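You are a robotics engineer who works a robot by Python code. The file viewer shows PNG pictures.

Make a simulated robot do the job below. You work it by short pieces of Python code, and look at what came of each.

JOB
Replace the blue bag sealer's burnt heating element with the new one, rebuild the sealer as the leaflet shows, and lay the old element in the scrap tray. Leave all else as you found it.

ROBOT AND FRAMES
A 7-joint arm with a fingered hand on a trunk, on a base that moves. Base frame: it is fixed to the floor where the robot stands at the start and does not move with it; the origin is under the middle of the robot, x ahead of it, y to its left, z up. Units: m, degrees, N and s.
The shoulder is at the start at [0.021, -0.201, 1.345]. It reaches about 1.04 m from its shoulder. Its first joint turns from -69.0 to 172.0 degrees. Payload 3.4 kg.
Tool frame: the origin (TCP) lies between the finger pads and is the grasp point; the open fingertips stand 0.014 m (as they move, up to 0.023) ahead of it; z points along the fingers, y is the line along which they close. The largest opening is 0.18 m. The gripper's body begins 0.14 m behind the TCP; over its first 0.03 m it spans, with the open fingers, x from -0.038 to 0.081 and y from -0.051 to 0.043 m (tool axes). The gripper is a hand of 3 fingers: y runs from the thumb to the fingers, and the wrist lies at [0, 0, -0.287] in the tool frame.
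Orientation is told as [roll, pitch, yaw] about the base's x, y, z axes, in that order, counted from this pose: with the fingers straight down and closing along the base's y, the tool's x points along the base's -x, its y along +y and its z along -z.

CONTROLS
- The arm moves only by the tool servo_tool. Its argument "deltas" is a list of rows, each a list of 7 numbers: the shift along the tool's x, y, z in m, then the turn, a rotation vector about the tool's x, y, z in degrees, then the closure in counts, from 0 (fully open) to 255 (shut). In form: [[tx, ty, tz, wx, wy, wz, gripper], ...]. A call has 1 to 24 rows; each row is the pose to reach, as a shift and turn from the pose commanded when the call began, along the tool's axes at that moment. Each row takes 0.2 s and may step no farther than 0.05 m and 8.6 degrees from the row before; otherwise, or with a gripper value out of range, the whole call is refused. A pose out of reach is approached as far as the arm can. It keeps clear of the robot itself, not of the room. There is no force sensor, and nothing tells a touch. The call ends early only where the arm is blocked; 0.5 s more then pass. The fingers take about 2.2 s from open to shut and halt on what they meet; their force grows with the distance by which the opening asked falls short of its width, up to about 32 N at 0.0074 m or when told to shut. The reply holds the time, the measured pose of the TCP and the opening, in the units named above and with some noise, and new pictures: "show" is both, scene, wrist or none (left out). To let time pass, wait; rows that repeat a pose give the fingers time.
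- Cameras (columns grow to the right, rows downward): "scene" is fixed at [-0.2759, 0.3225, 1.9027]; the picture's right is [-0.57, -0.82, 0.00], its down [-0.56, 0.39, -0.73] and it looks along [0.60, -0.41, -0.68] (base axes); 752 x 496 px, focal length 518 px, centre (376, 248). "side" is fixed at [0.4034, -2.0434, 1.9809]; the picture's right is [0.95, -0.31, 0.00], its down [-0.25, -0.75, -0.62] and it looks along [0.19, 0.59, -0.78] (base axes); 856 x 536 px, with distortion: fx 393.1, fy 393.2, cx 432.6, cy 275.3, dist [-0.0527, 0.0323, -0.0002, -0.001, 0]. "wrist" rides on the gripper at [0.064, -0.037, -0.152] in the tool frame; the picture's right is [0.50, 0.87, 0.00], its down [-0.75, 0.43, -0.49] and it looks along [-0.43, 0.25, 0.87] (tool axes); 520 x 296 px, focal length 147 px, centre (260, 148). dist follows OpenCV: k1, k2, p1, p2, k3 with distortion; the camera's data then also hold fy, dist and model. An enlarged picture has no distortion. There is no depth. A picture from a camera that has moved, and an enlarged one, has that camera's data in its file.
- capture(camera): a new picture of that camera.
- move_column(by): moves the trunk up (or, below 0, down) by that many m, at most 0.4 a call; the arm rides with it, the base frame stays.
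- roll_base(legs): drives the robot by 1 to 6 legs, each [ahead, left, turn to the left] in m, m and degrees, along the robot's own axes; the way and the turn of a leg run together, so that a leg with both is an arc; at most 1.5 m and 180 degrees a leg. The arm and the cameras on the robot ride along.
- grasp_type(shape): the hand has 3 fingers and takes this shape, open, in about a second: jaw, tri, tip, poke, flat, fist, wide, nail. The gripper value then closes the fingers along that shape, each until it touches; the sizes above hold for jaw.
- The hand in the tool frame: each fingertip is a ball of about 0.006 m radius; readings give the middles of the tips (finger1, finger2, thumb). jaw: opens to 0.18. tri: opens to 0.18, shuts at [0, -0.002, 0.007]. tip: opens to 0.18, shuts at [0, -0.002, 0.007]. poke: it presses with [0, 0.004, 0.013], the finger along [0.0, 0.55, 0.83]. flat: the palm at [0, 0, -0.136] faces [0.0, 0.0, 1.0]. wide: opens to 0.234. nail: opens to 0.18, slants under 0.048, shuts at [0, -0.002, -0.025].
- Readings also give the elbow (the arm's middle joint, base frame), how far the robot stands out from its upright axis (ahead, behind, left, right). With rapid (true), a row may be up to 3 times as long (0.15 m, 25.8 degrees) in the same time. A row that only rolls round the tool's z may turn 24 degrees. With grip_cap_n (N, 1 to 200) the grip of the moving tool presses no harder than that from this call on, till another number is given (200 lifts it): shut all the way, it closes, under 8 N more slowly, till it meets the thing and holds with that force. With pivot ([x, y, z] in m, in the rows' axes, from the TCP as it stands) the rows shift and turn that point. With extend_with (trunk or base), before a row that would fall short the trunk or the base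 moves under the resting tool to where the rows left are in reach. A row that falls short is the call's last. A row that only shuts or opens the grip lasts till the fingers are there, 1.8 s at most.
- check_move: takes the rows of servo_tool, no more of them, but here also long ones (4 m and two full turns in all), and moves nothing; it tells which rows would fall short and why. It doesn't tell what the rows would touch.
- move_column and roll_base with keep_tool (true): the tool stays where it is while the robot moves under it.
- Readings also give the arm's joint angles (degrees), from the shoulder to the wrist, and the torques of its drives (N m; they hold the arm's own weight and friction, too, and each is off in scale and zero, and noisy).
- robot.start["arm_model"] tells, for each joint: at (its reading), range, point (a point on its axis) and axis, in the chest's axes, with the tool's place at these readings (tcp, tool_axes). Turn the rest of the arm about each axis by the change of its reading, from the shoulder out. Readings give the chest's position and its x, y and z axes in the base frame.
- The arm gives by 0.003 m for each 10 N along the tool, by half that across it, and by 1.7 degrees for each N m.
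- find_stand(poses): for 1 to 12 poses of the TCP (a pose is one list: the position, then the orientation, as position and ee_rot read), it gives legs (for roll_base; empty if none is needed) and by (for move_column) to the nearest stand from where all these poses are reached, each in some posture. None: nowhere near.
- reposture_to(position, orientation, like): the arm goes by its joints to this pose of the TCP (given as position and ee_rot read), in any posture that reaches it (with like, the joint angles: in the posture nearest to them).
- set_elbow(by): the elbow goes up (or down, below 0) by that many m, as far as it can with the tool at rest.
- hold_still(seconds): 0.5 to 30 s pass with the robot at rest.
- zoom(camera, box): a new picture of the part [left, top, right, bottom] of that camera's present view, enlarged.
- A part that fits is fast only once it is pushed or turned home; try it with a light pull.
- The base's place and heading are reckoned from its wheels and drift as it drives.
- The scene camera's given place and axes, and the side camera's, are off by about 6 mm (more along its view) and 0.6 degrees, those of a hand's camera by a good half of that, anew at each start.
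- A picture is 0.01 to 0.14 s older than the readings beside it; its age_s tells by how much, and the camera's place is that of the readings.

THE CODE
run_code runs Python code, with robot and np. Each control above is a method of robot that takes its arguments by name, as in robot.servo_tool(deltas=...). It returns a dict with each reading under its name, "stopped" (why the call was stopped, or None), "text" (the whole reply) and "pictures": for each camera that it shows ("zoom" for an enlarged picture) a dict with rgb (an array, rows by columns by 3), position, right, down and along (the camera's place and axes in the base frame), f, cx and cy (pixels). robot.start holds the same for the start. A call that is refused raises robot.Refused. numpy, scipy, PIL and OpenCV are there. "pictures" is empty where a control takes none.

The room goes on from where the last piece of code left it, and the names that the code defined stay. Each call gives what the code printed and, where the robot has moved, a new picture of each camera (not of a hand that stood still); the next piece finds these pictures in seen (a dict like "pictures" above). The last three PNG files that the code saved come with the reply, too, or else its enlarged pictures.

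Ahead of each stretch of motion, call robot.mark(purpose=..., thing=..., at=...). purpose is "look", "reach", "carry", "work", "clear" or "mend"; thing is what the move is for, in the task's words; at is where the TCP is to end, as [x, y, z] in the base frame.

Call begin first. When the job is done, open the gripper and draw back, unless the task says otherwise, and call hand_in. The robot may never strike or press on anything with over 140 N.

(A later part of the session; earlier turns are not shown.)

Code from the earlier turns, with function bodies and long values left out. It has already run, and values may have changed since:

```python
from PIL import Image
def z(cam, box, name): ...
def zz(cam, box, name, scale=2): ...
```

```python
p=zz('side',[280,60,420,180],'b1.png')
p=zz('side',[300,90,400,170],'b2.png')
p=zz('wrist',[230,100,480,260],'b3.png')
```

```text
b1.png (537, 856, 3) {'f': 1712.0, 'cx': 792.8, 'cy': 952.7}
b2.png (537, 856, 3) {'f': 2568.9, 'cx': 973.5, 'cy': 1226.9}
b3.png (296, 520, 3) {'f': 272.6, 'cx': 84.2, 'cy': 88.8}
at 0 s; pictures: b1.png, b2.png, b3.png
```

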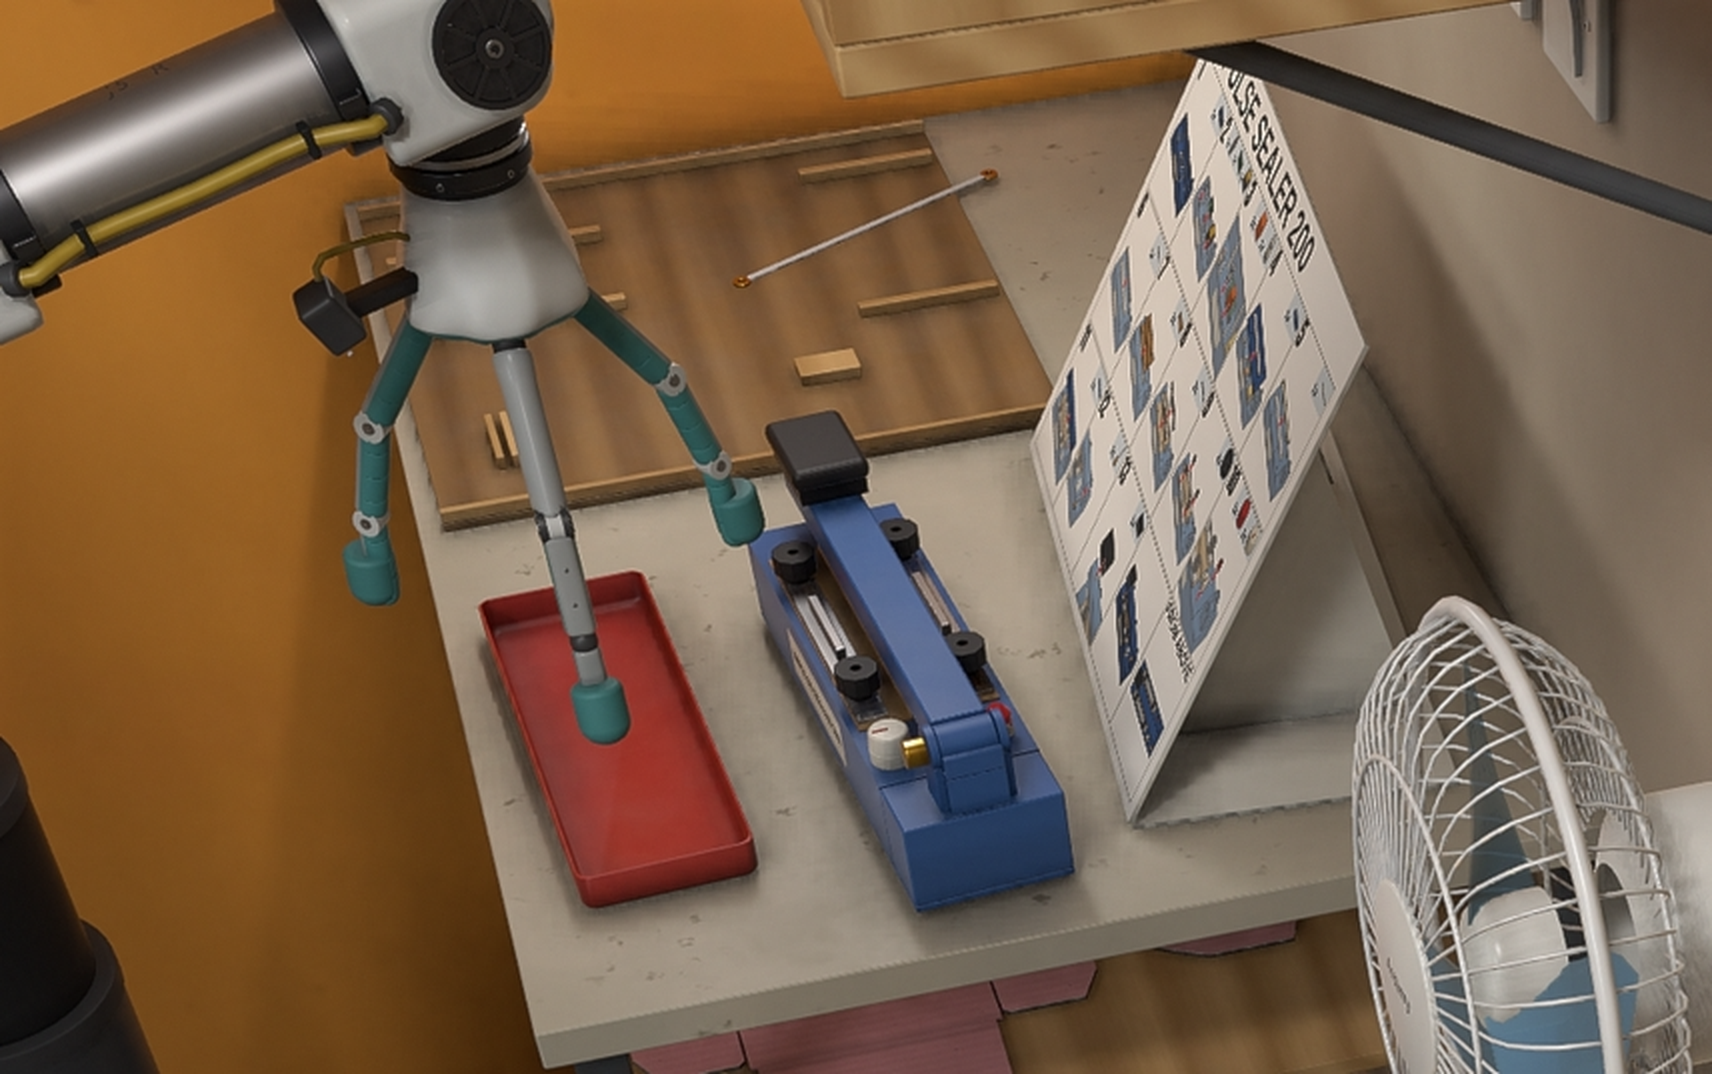

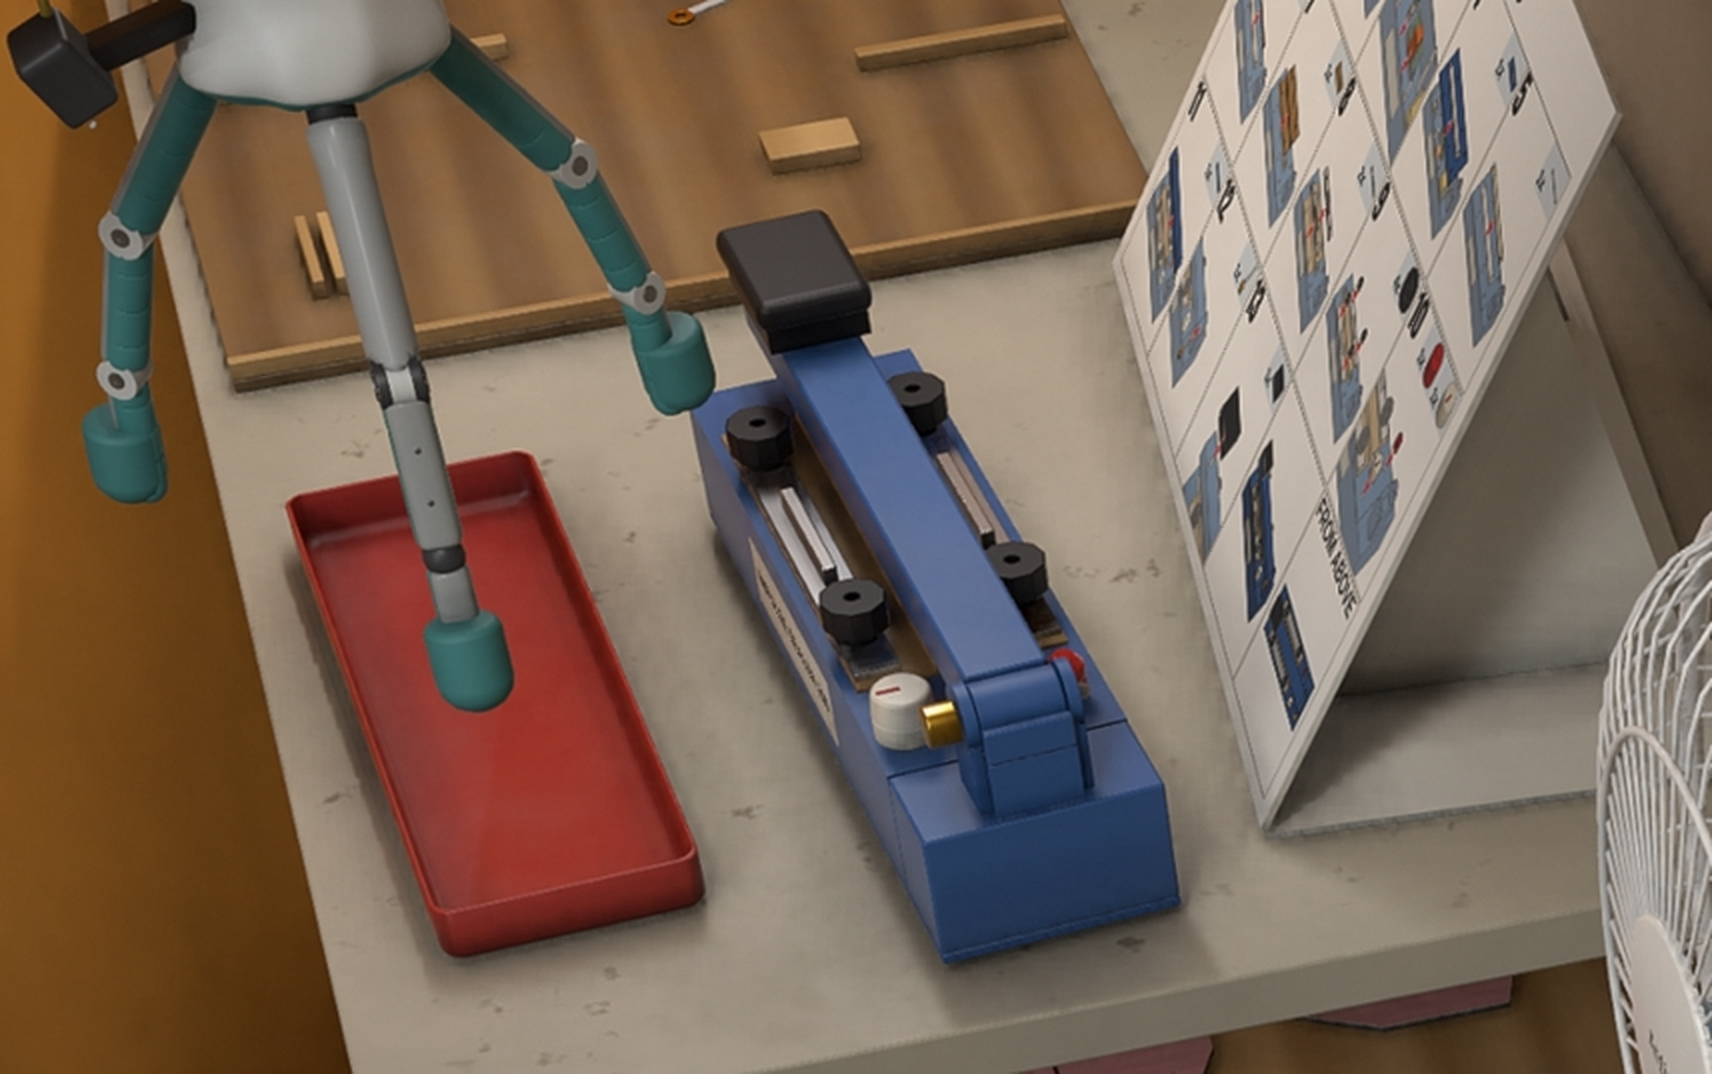

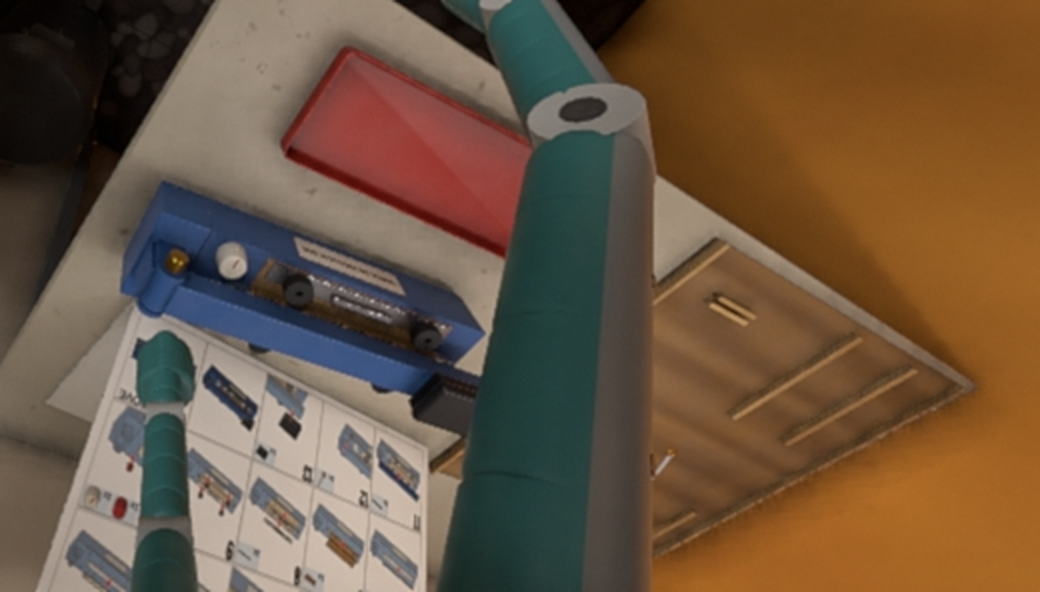

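```python
import cv2, pickle
from scipy.spatial.transform import Rotation as Rot
from scipy.optimize import least_squares
np.set_printoptions(precision=4, suppress=True, linewidth=160)
PICS={}
def zz(cam, box, name, scale=2):
    r = robot.zoom(camera=cam, box=box)
    p = dict(r['pictures']['zoom']); p['cam']=cam; p['scale']=scale
    im=Image.fromarray(p['rgb'])
    im=im.resize((int(im.width*scale),int(im.height*scale)),Image.LANCZOS)
    im.save(name+'.png')
    PICS[name]=p
    return p
def ray(p,u,v):
    s=p.get('scale',1)
    d=p['along']+p['right']*(u/s-p['cx'])/p['f']+p['down']*(v/s-p['cy'])/p['f']
    return np.array(p['position']), d/np.linalg.norm(d)
def tri(obs):
    A=np.zeros((3,3));b=np.zeros(3);rs=[]
    for n,u,v in obs:
        o,d=ray(PICS[n],u,v); M=np.eye(3)-np.outer(d,d); A+=M;b+=M@o; rs.append((o,M))
    X=np.linalg.solve(A,b)
    return X,[float(np.linalg.norm(M@(X-o))) for o,M in rs]
def onz(n,u,v,zv):
    o,d=ray(PICS[n],u,v); return o+d*(zv-o[2])/d[2]
for cam,box,n in [('scene',[90,310,200,385],'a1'),('scene',[305,240,385,312],'a2'),('scene',[350,212,430,280],'a3'),('side',[280,60,420,180],'b1'),('side',[300,90,400,170],'b2'),('wrist',[230,100,480,260],'b3')]:
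    zz(cam,box,n)
import os
for n in PICS: os.remove(n+'.png')
T={
'nutFL':[('a2',763,510),('b2',757,423),('b3',427,340)],
'nutFR':[('a3',649,627),('b2',851,597),('b3',298,293)],
'cornerFRtop':[('a3',1190,450),('b2',925,843)],
'cornerFRbot':[('a3',1178,632),('b2',945,960)],
'cornerFLtop':[('a2',545,792),('b2',692,408)],
'cornerBLtop':[('a2',268,522),('b2',912,350)],
'e1':[('a1',298,329),('b1',989,176)],
'e2':[('a1',1135,777),('b1',741,282)],
'dial':[('a3',888,497),('b2',900,692)],
}
for k,o in T.items(): print(k,*tri(o), tri(o[:2])[0])
print(robot.start['pictures']['side'].keys())
```

```text
nutFL [ 0.545  -0.1497  0.9089] [0.004595550322547398, 0.002754047760904662, 0.005137474279199284] [ 0.5451 -0.1478  0.9118]
nutFR [ 0.5572 -0.2788  0.9095] [0.005008492863708937, 0.002209551884804189, 0.004560664533650855] [ 0.5577 -0.2768  0.9115]
cornerFRtop [ 0.5565 -0.407   0.8903] [0.0028140784918014453, 0.0028140784918016756] [ 0.5565 -0.407   0.8903]
cornerFRbot [ 0.556  -0.4071  0.8408] [0.0027102981628504483, 0.002710298162850647] [ 0.556  -0.4071  0.8408]
cornerFLtop [ 0.5259 -0.0863  0.8879] [0.002596048719460145, 0.0025960487194602155] [ 0.5259 -0.0863  0.8879]
cornerBLtop [ 0.6157 -0.0765  0.8906] [0.0017417953866371773, 0.0017417953866371613] [ 0.6157 -0.0765  0.8906]
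e1 [0.771  0.4188 0.8425] [0.0010728143367189173, 0.0010728143367188263] [0.771  0.4188 0.8425]
e2 [0.5796 0.3199 0.8434] [0.0013759155634463943, 0.001375915563446187] [0.5796 0.3199 0.8434]
dial [ 0.5639 -0.3378  0.908 ] [0.003165690135866906, 0.0031656901358670816] [ 0.5639 -0.3378  0.908 ]
dict_keys(['position', 'right', 'down', 'along', 'f', 'cx', 'cy', 'fy', 'dist', 'model', 'age_s', 'rgb'])
at 0 s; pictures: 020_zoom.png, 021_zoom.png, 022_zoom.png
```

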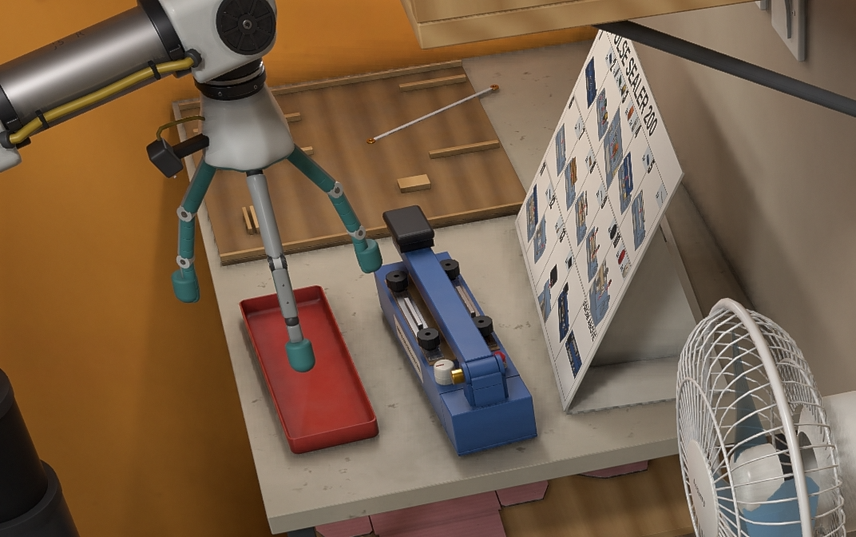

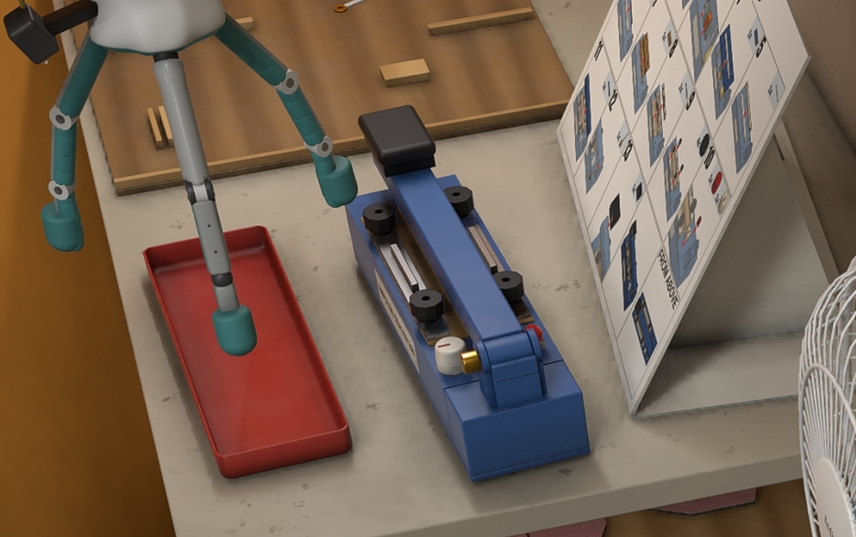

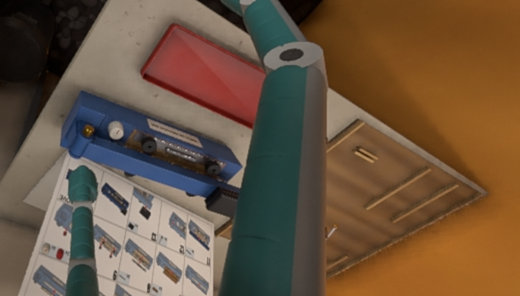

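```python
zz('side',[260,0,500,150],'c1')
zz('scene',[0,0,752,496],'c2')
zz('side',[200,130,420,300],'c3')
```

```text
at 0 s; pictures: c1.png, c2.png, c3.png
```

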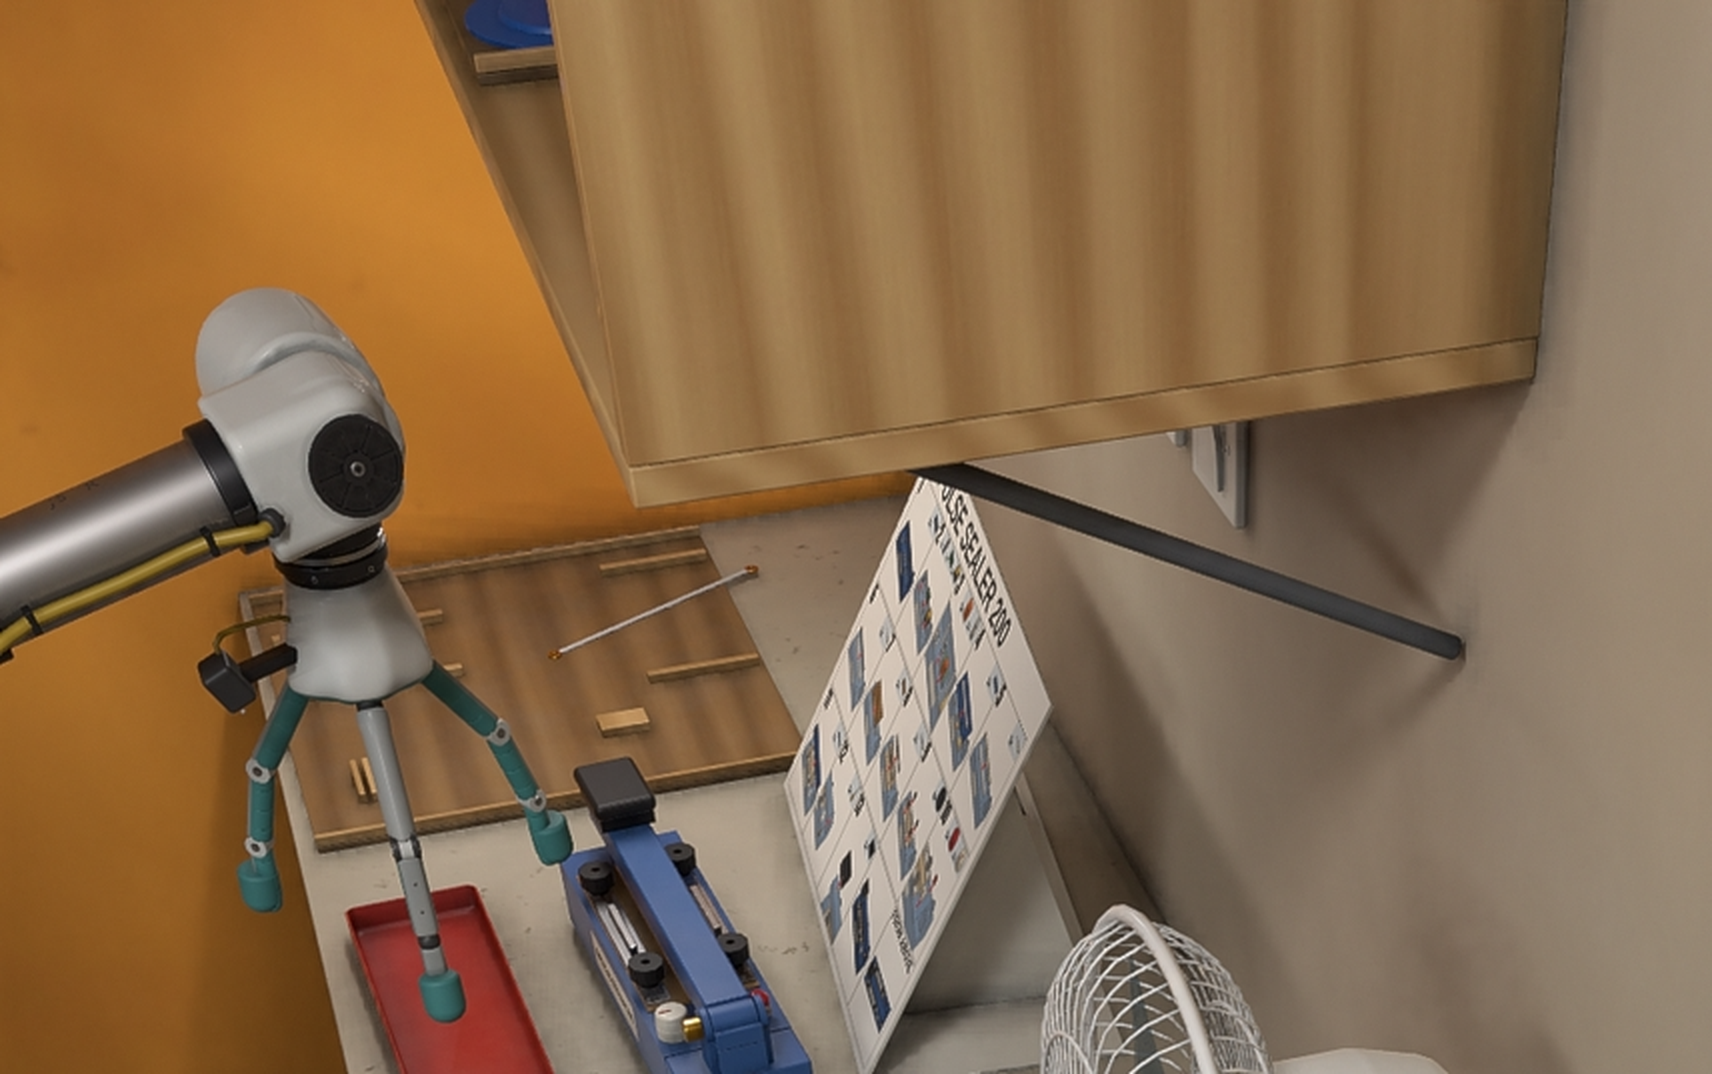

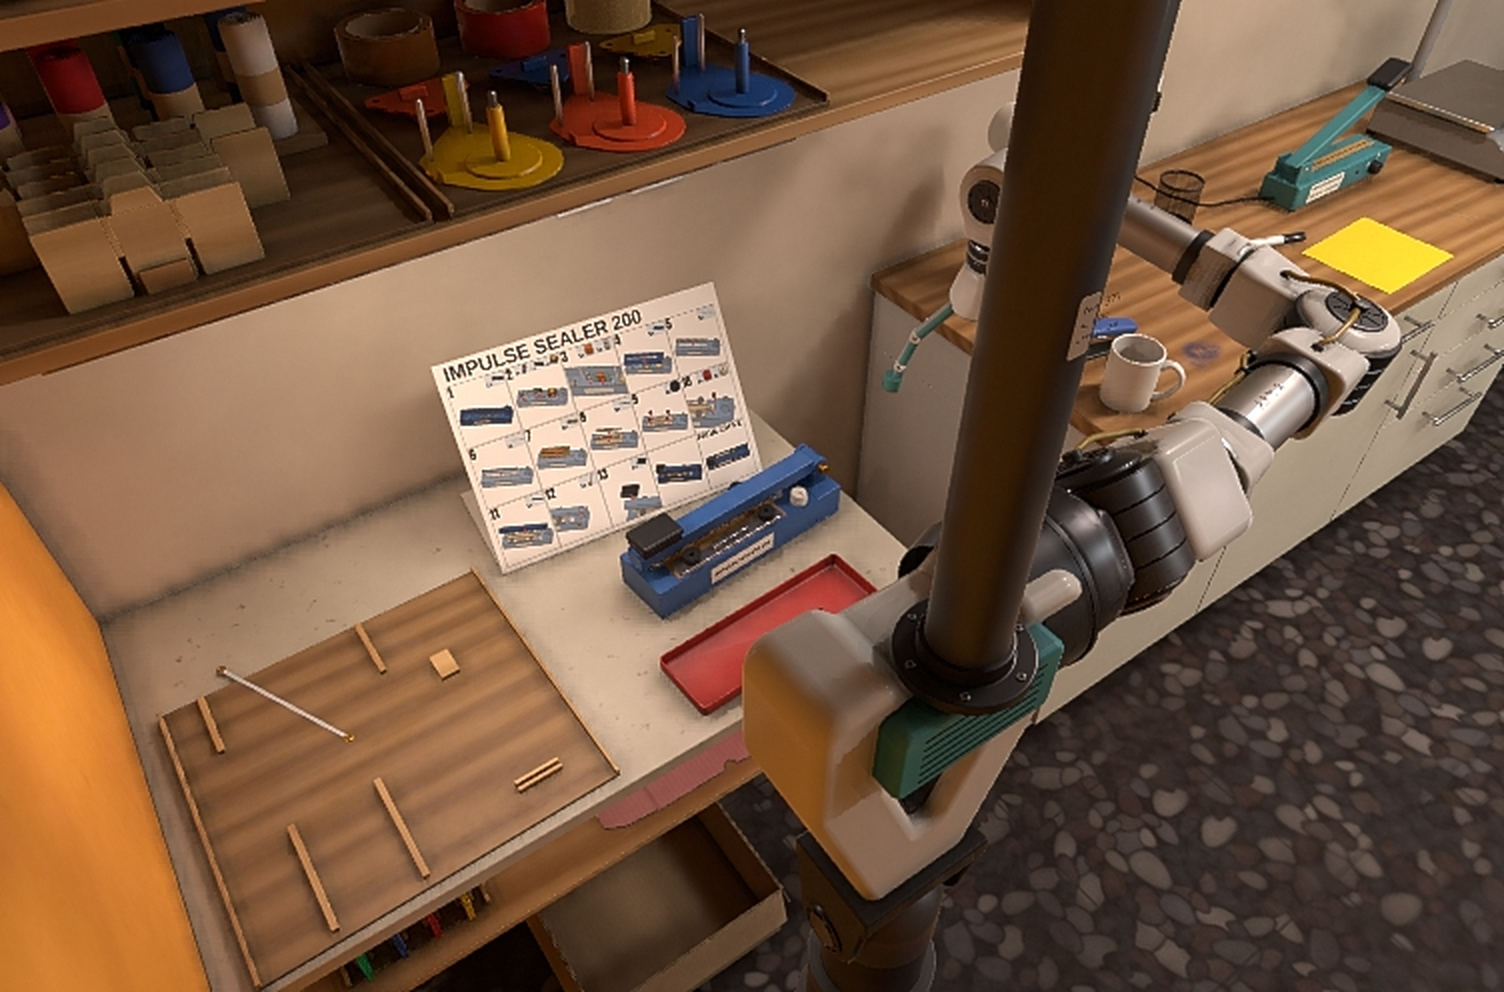

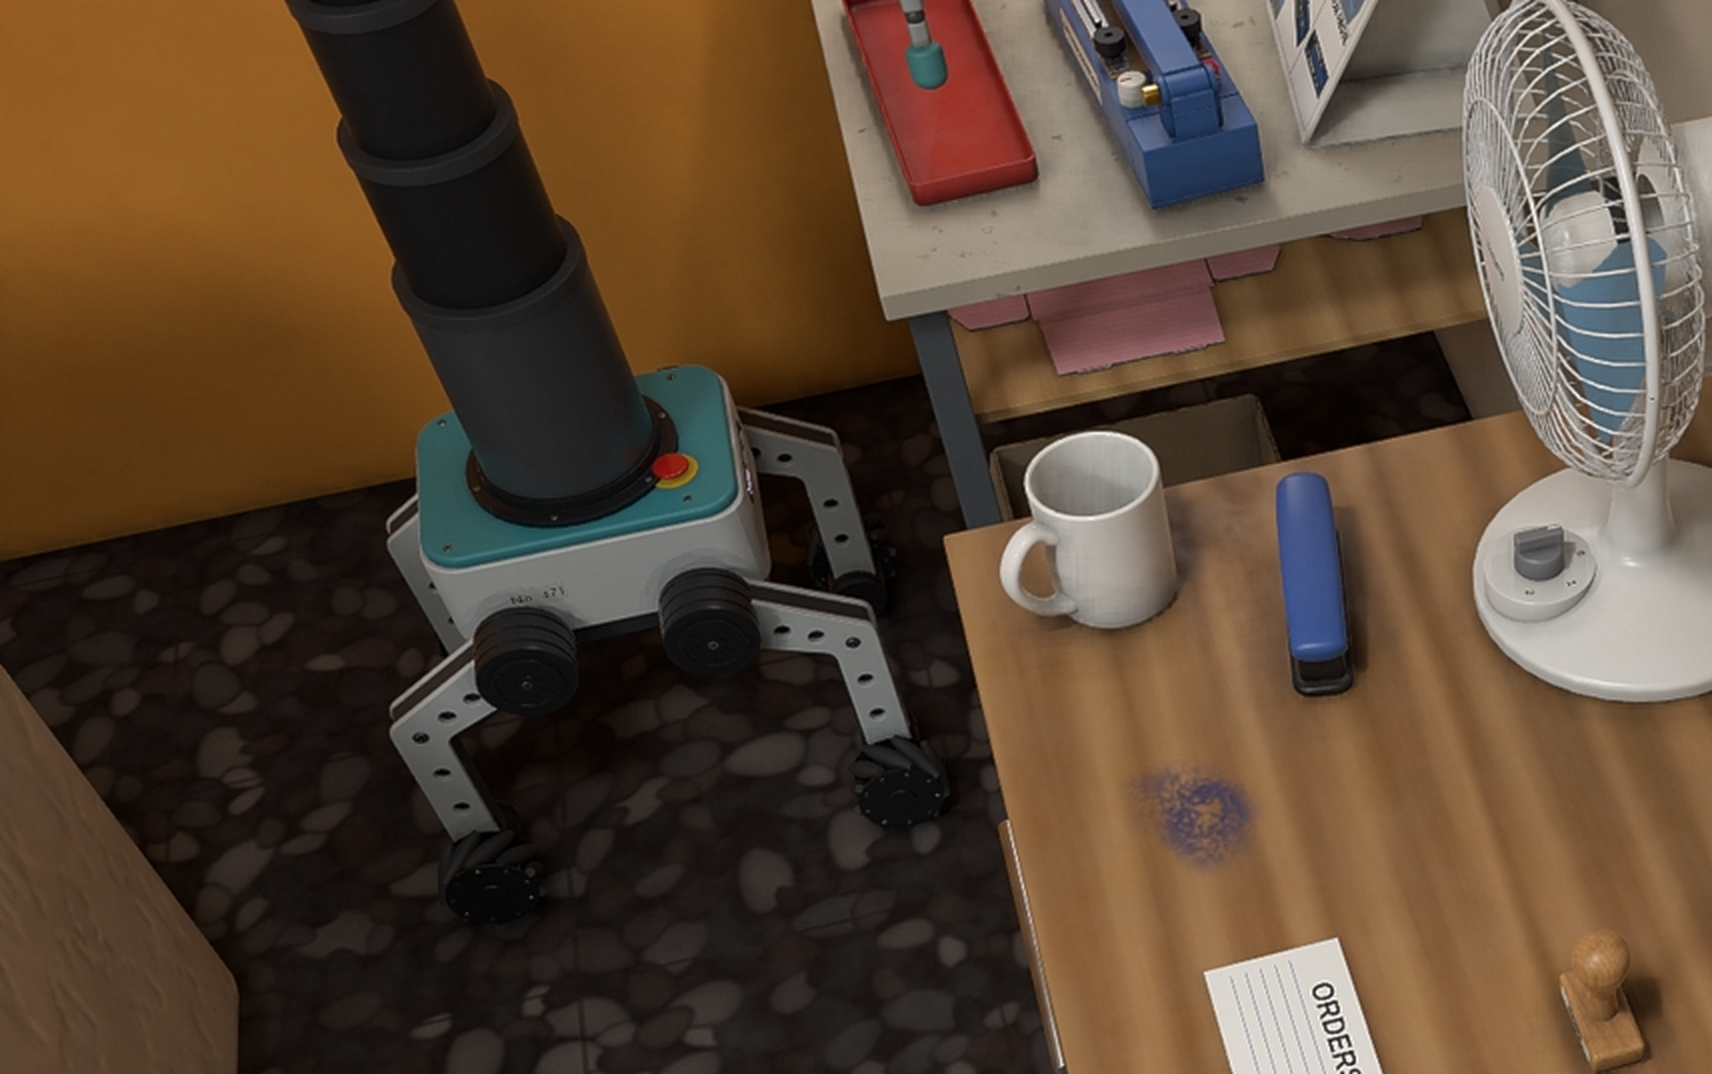

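```python
zz('scene',[170,280,320,410],'d1')
zz('scene',[80,370,260,496],'d2')
zz('scene',[425,130,525,210],'d3')
```

```text
at 0 s; pictures: d1.png, d2.png, d3.png
```

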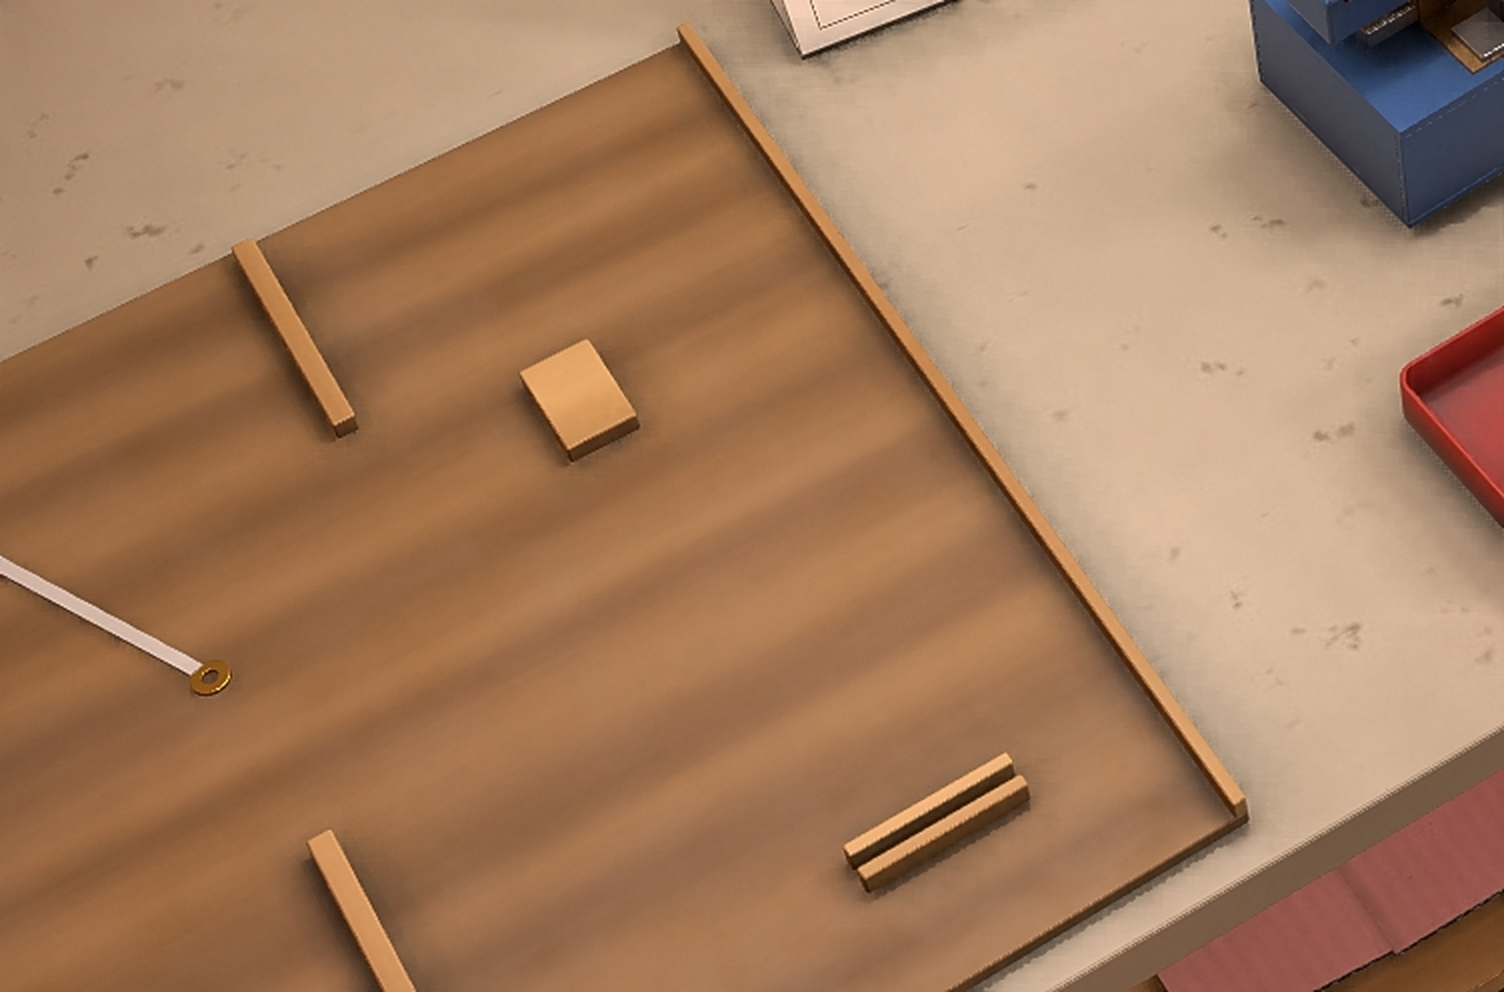

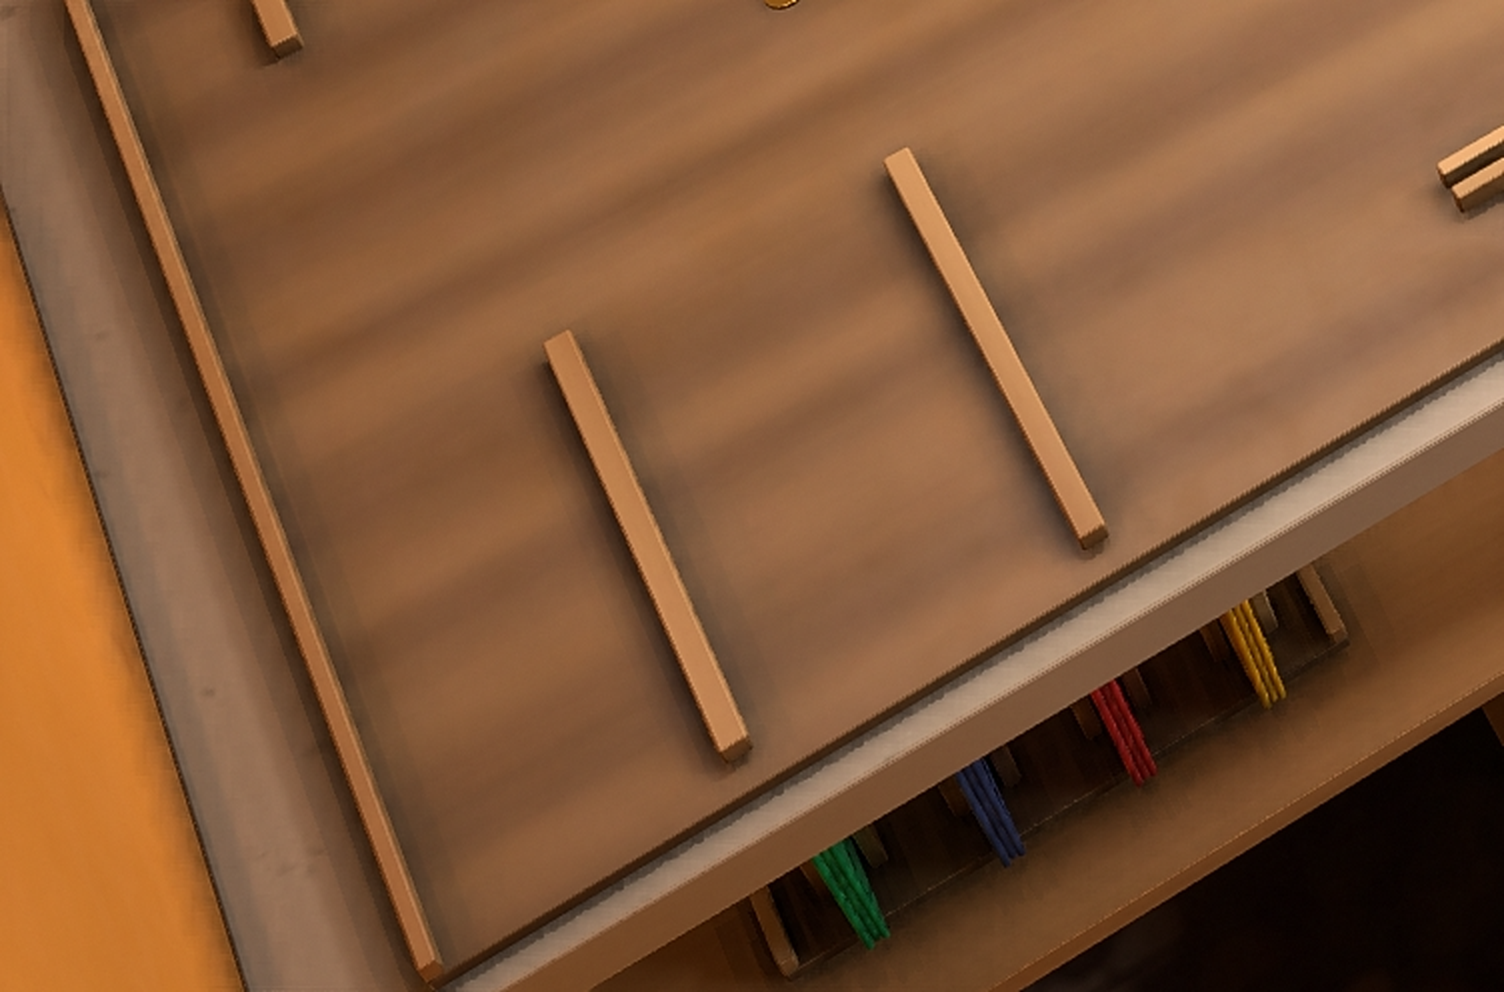

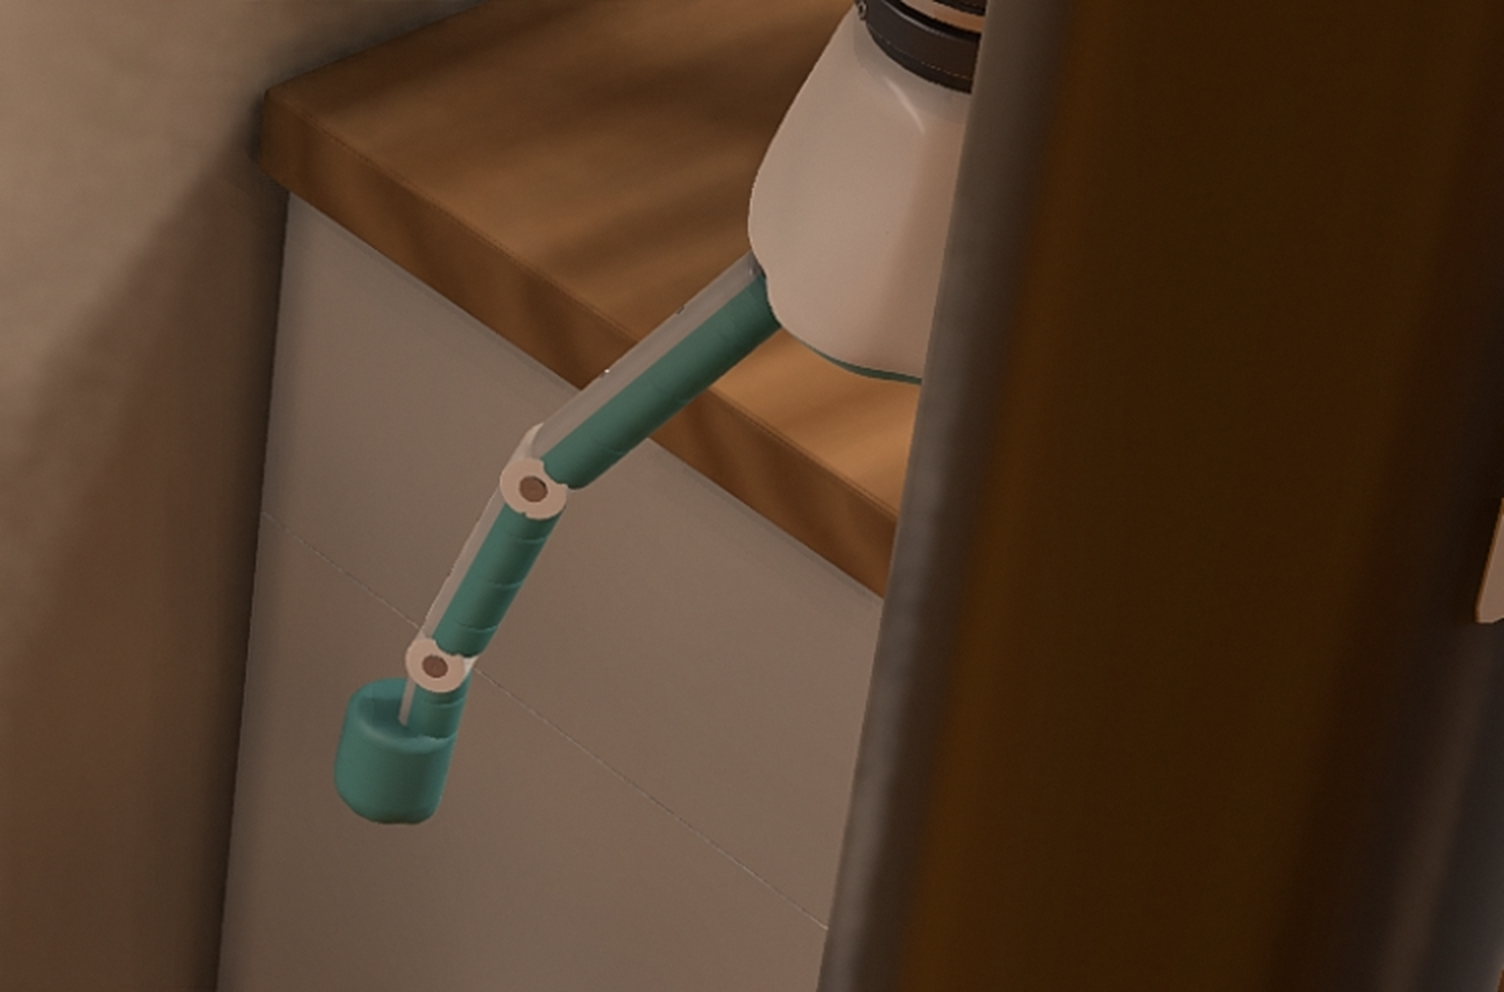

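```python
zz('side',[285,100,345,150],'e1')
zz('wrist',[140,70,200,120],'e2',3)
zz('wrist',[320,70,400,140],'e3',3)
T={
'block_FR':[('d1',637,417),('b2',762,143)],
'block_BR':[('d1',588,339),('b2',858,138)],
'boardFR':[('d1',1247,800),('b2',229,358)],
'leafBR':[('c2',762,470),('b2',1267,830)],
'leafTR':[('c2',714,282),('b2',1620,115)],
'leafBL':[('d1',803,55),('b2',1115,260)],
'trayBL':[('d1',1403,376),('b2',528,455)],
'trayBR':[('c2',836,555),('b2',697,852)],
}
for k,o in T.items(): print(k,*tri(o))
zb=0.843
for k,(n,u,v,dz) in dict(r1a=('d1',244,244,.008),r1b=('d1',345,420,.008),r2a=('a1',155,512,.008),r2b=('a1',298,860,.008),r3a=('d2',897,153,.008),r3b=('d2',1092,532,.008),r4a=('d2',558,337,.008),r4b=('d2',733,745,.008),
   g1a=('d1',848,851,.008),g1b=('d1',1008,757,.008),g2a=('d1',862,874,.008),g2b=('d1',1024,779,.008),blk1=('d1',520,374,.008),blk2=('d1',588,339,.008),blk3=('d1',637,417,.008),blk4=('d1',568,450,.008),
   bFR=('d1',1247,815,0),bBR=('d1',682,40,0),bFL=('d2',430,985,0),bBL=('c2',160,720,0),tFL=('c2',702,706,.012),wallL=('c2',104,620,-.008),wallL2=('d2',245,990,-.008),tedge=('d1',1500,728,-.008)).items():
    print(k,onz(n,u,v,zb+dz))
print('tableFR',onz('b1',541,1037,0.835),'shelf',[onz('c1',637,505,zv) for zv in (1.3,1.35,1.4,1.45)], [onz('c2',1018,68,zv) for zv in (1.3,1.35,1.4,1.45)])
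```

```text
block_FR [0.5915 0.1712 0.8553] [0.000565568526124846, 0.0005655685261248948]
block_BR [0.6334 0.1712 0.8515] [0.00036967806972143356, 0.0003696780697215925]
boardFR [0.3529 0.0752 0.851 ] [0.0005951334762546786, 0.0005951334762548318]
leafBR [ 0.6892 -0.3644  0.8423] [0.005108043208950086, 0.005108043208949863]
leafTR [ 0.835  -0.3763  1.0985] [0.001960693144495177, 0.001960693144495167]
leafBL [0.7204 0.0546 0.8418] [0.0006763880829910479, 0.0006763880829911865]
trayBL [ 0.46  -0.045  0.856] [0.0016846131002702755, 0.0016846131002702972]
trayBR [ 0.4778 -0.3385  0.8569] [0.00043080121478906124, 0.00043080121478888906]
r1a [0.7404 0.2525 0.851 ]
r1b [0.6478 0.2504 0.851 ]
r2a [0.7354 0.4512 0.851 ]
r2b [0.6426 0.4487 0.851 ]
r3a [0.5014 0.3113 0.851 ]
r3b [0.358  0.3084 0.851 ]
r4a [0.4984 0.4105 0.851 ]
r4b [0.3554 0.4076 0.851 ]
g1a [0.4062 0.1826 0.851 ]
g1b [0.4083 0.1282 0.851 ]
g2a [0.3967 0.1825 0.851 ]
g2b [0.3986 0.1277 0.851 ]
blk1 [0.6332 0.1956 0.851 ]
blk2 [0.6343 0.1712 0.851 ]
blk3 [0.5943 0.1705 0.851 ]
blk4 [0.5945 0.1945 0.851 ]
bFR [0.3538 0.0759 0.843 ]
bBR [0.7519 0.0881 0.843 ]
bFL [0.3429 0.491  0.843 ]
bBL [0.7357 0.5001 0.843 ]
tFL [ 0.3719 -0.0495  0.855 ]
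wallL [0.9542 0.5277 0.835 ]
wallL2 [0.3729 0.5313 0.835 ]
tedge [ 0.3408 -0.0063  0.835 ]
tableFR [ 0.3413 -0.4494  0.835 ] shelf [array([ 0.579 , -0.4781,  1.3   ]), array([ 0.5661, -0.593 ,  1.35  ]), array([ 0.5532, -0.708 ,  1.4   ]), array([ 0.5403, -0.8229,  1.45  ])] [array([ 0.8096, -0.9164,  1.3   ]), array([ 0.7196, -0.8136,  1.35  ]), array([ 0.6295, -0.7108,  1.4   ]), array([ 0.5395, -0.6081,  1.45  ])]
at 0 s; pictures: e1.png, e2.png, e3.png
```

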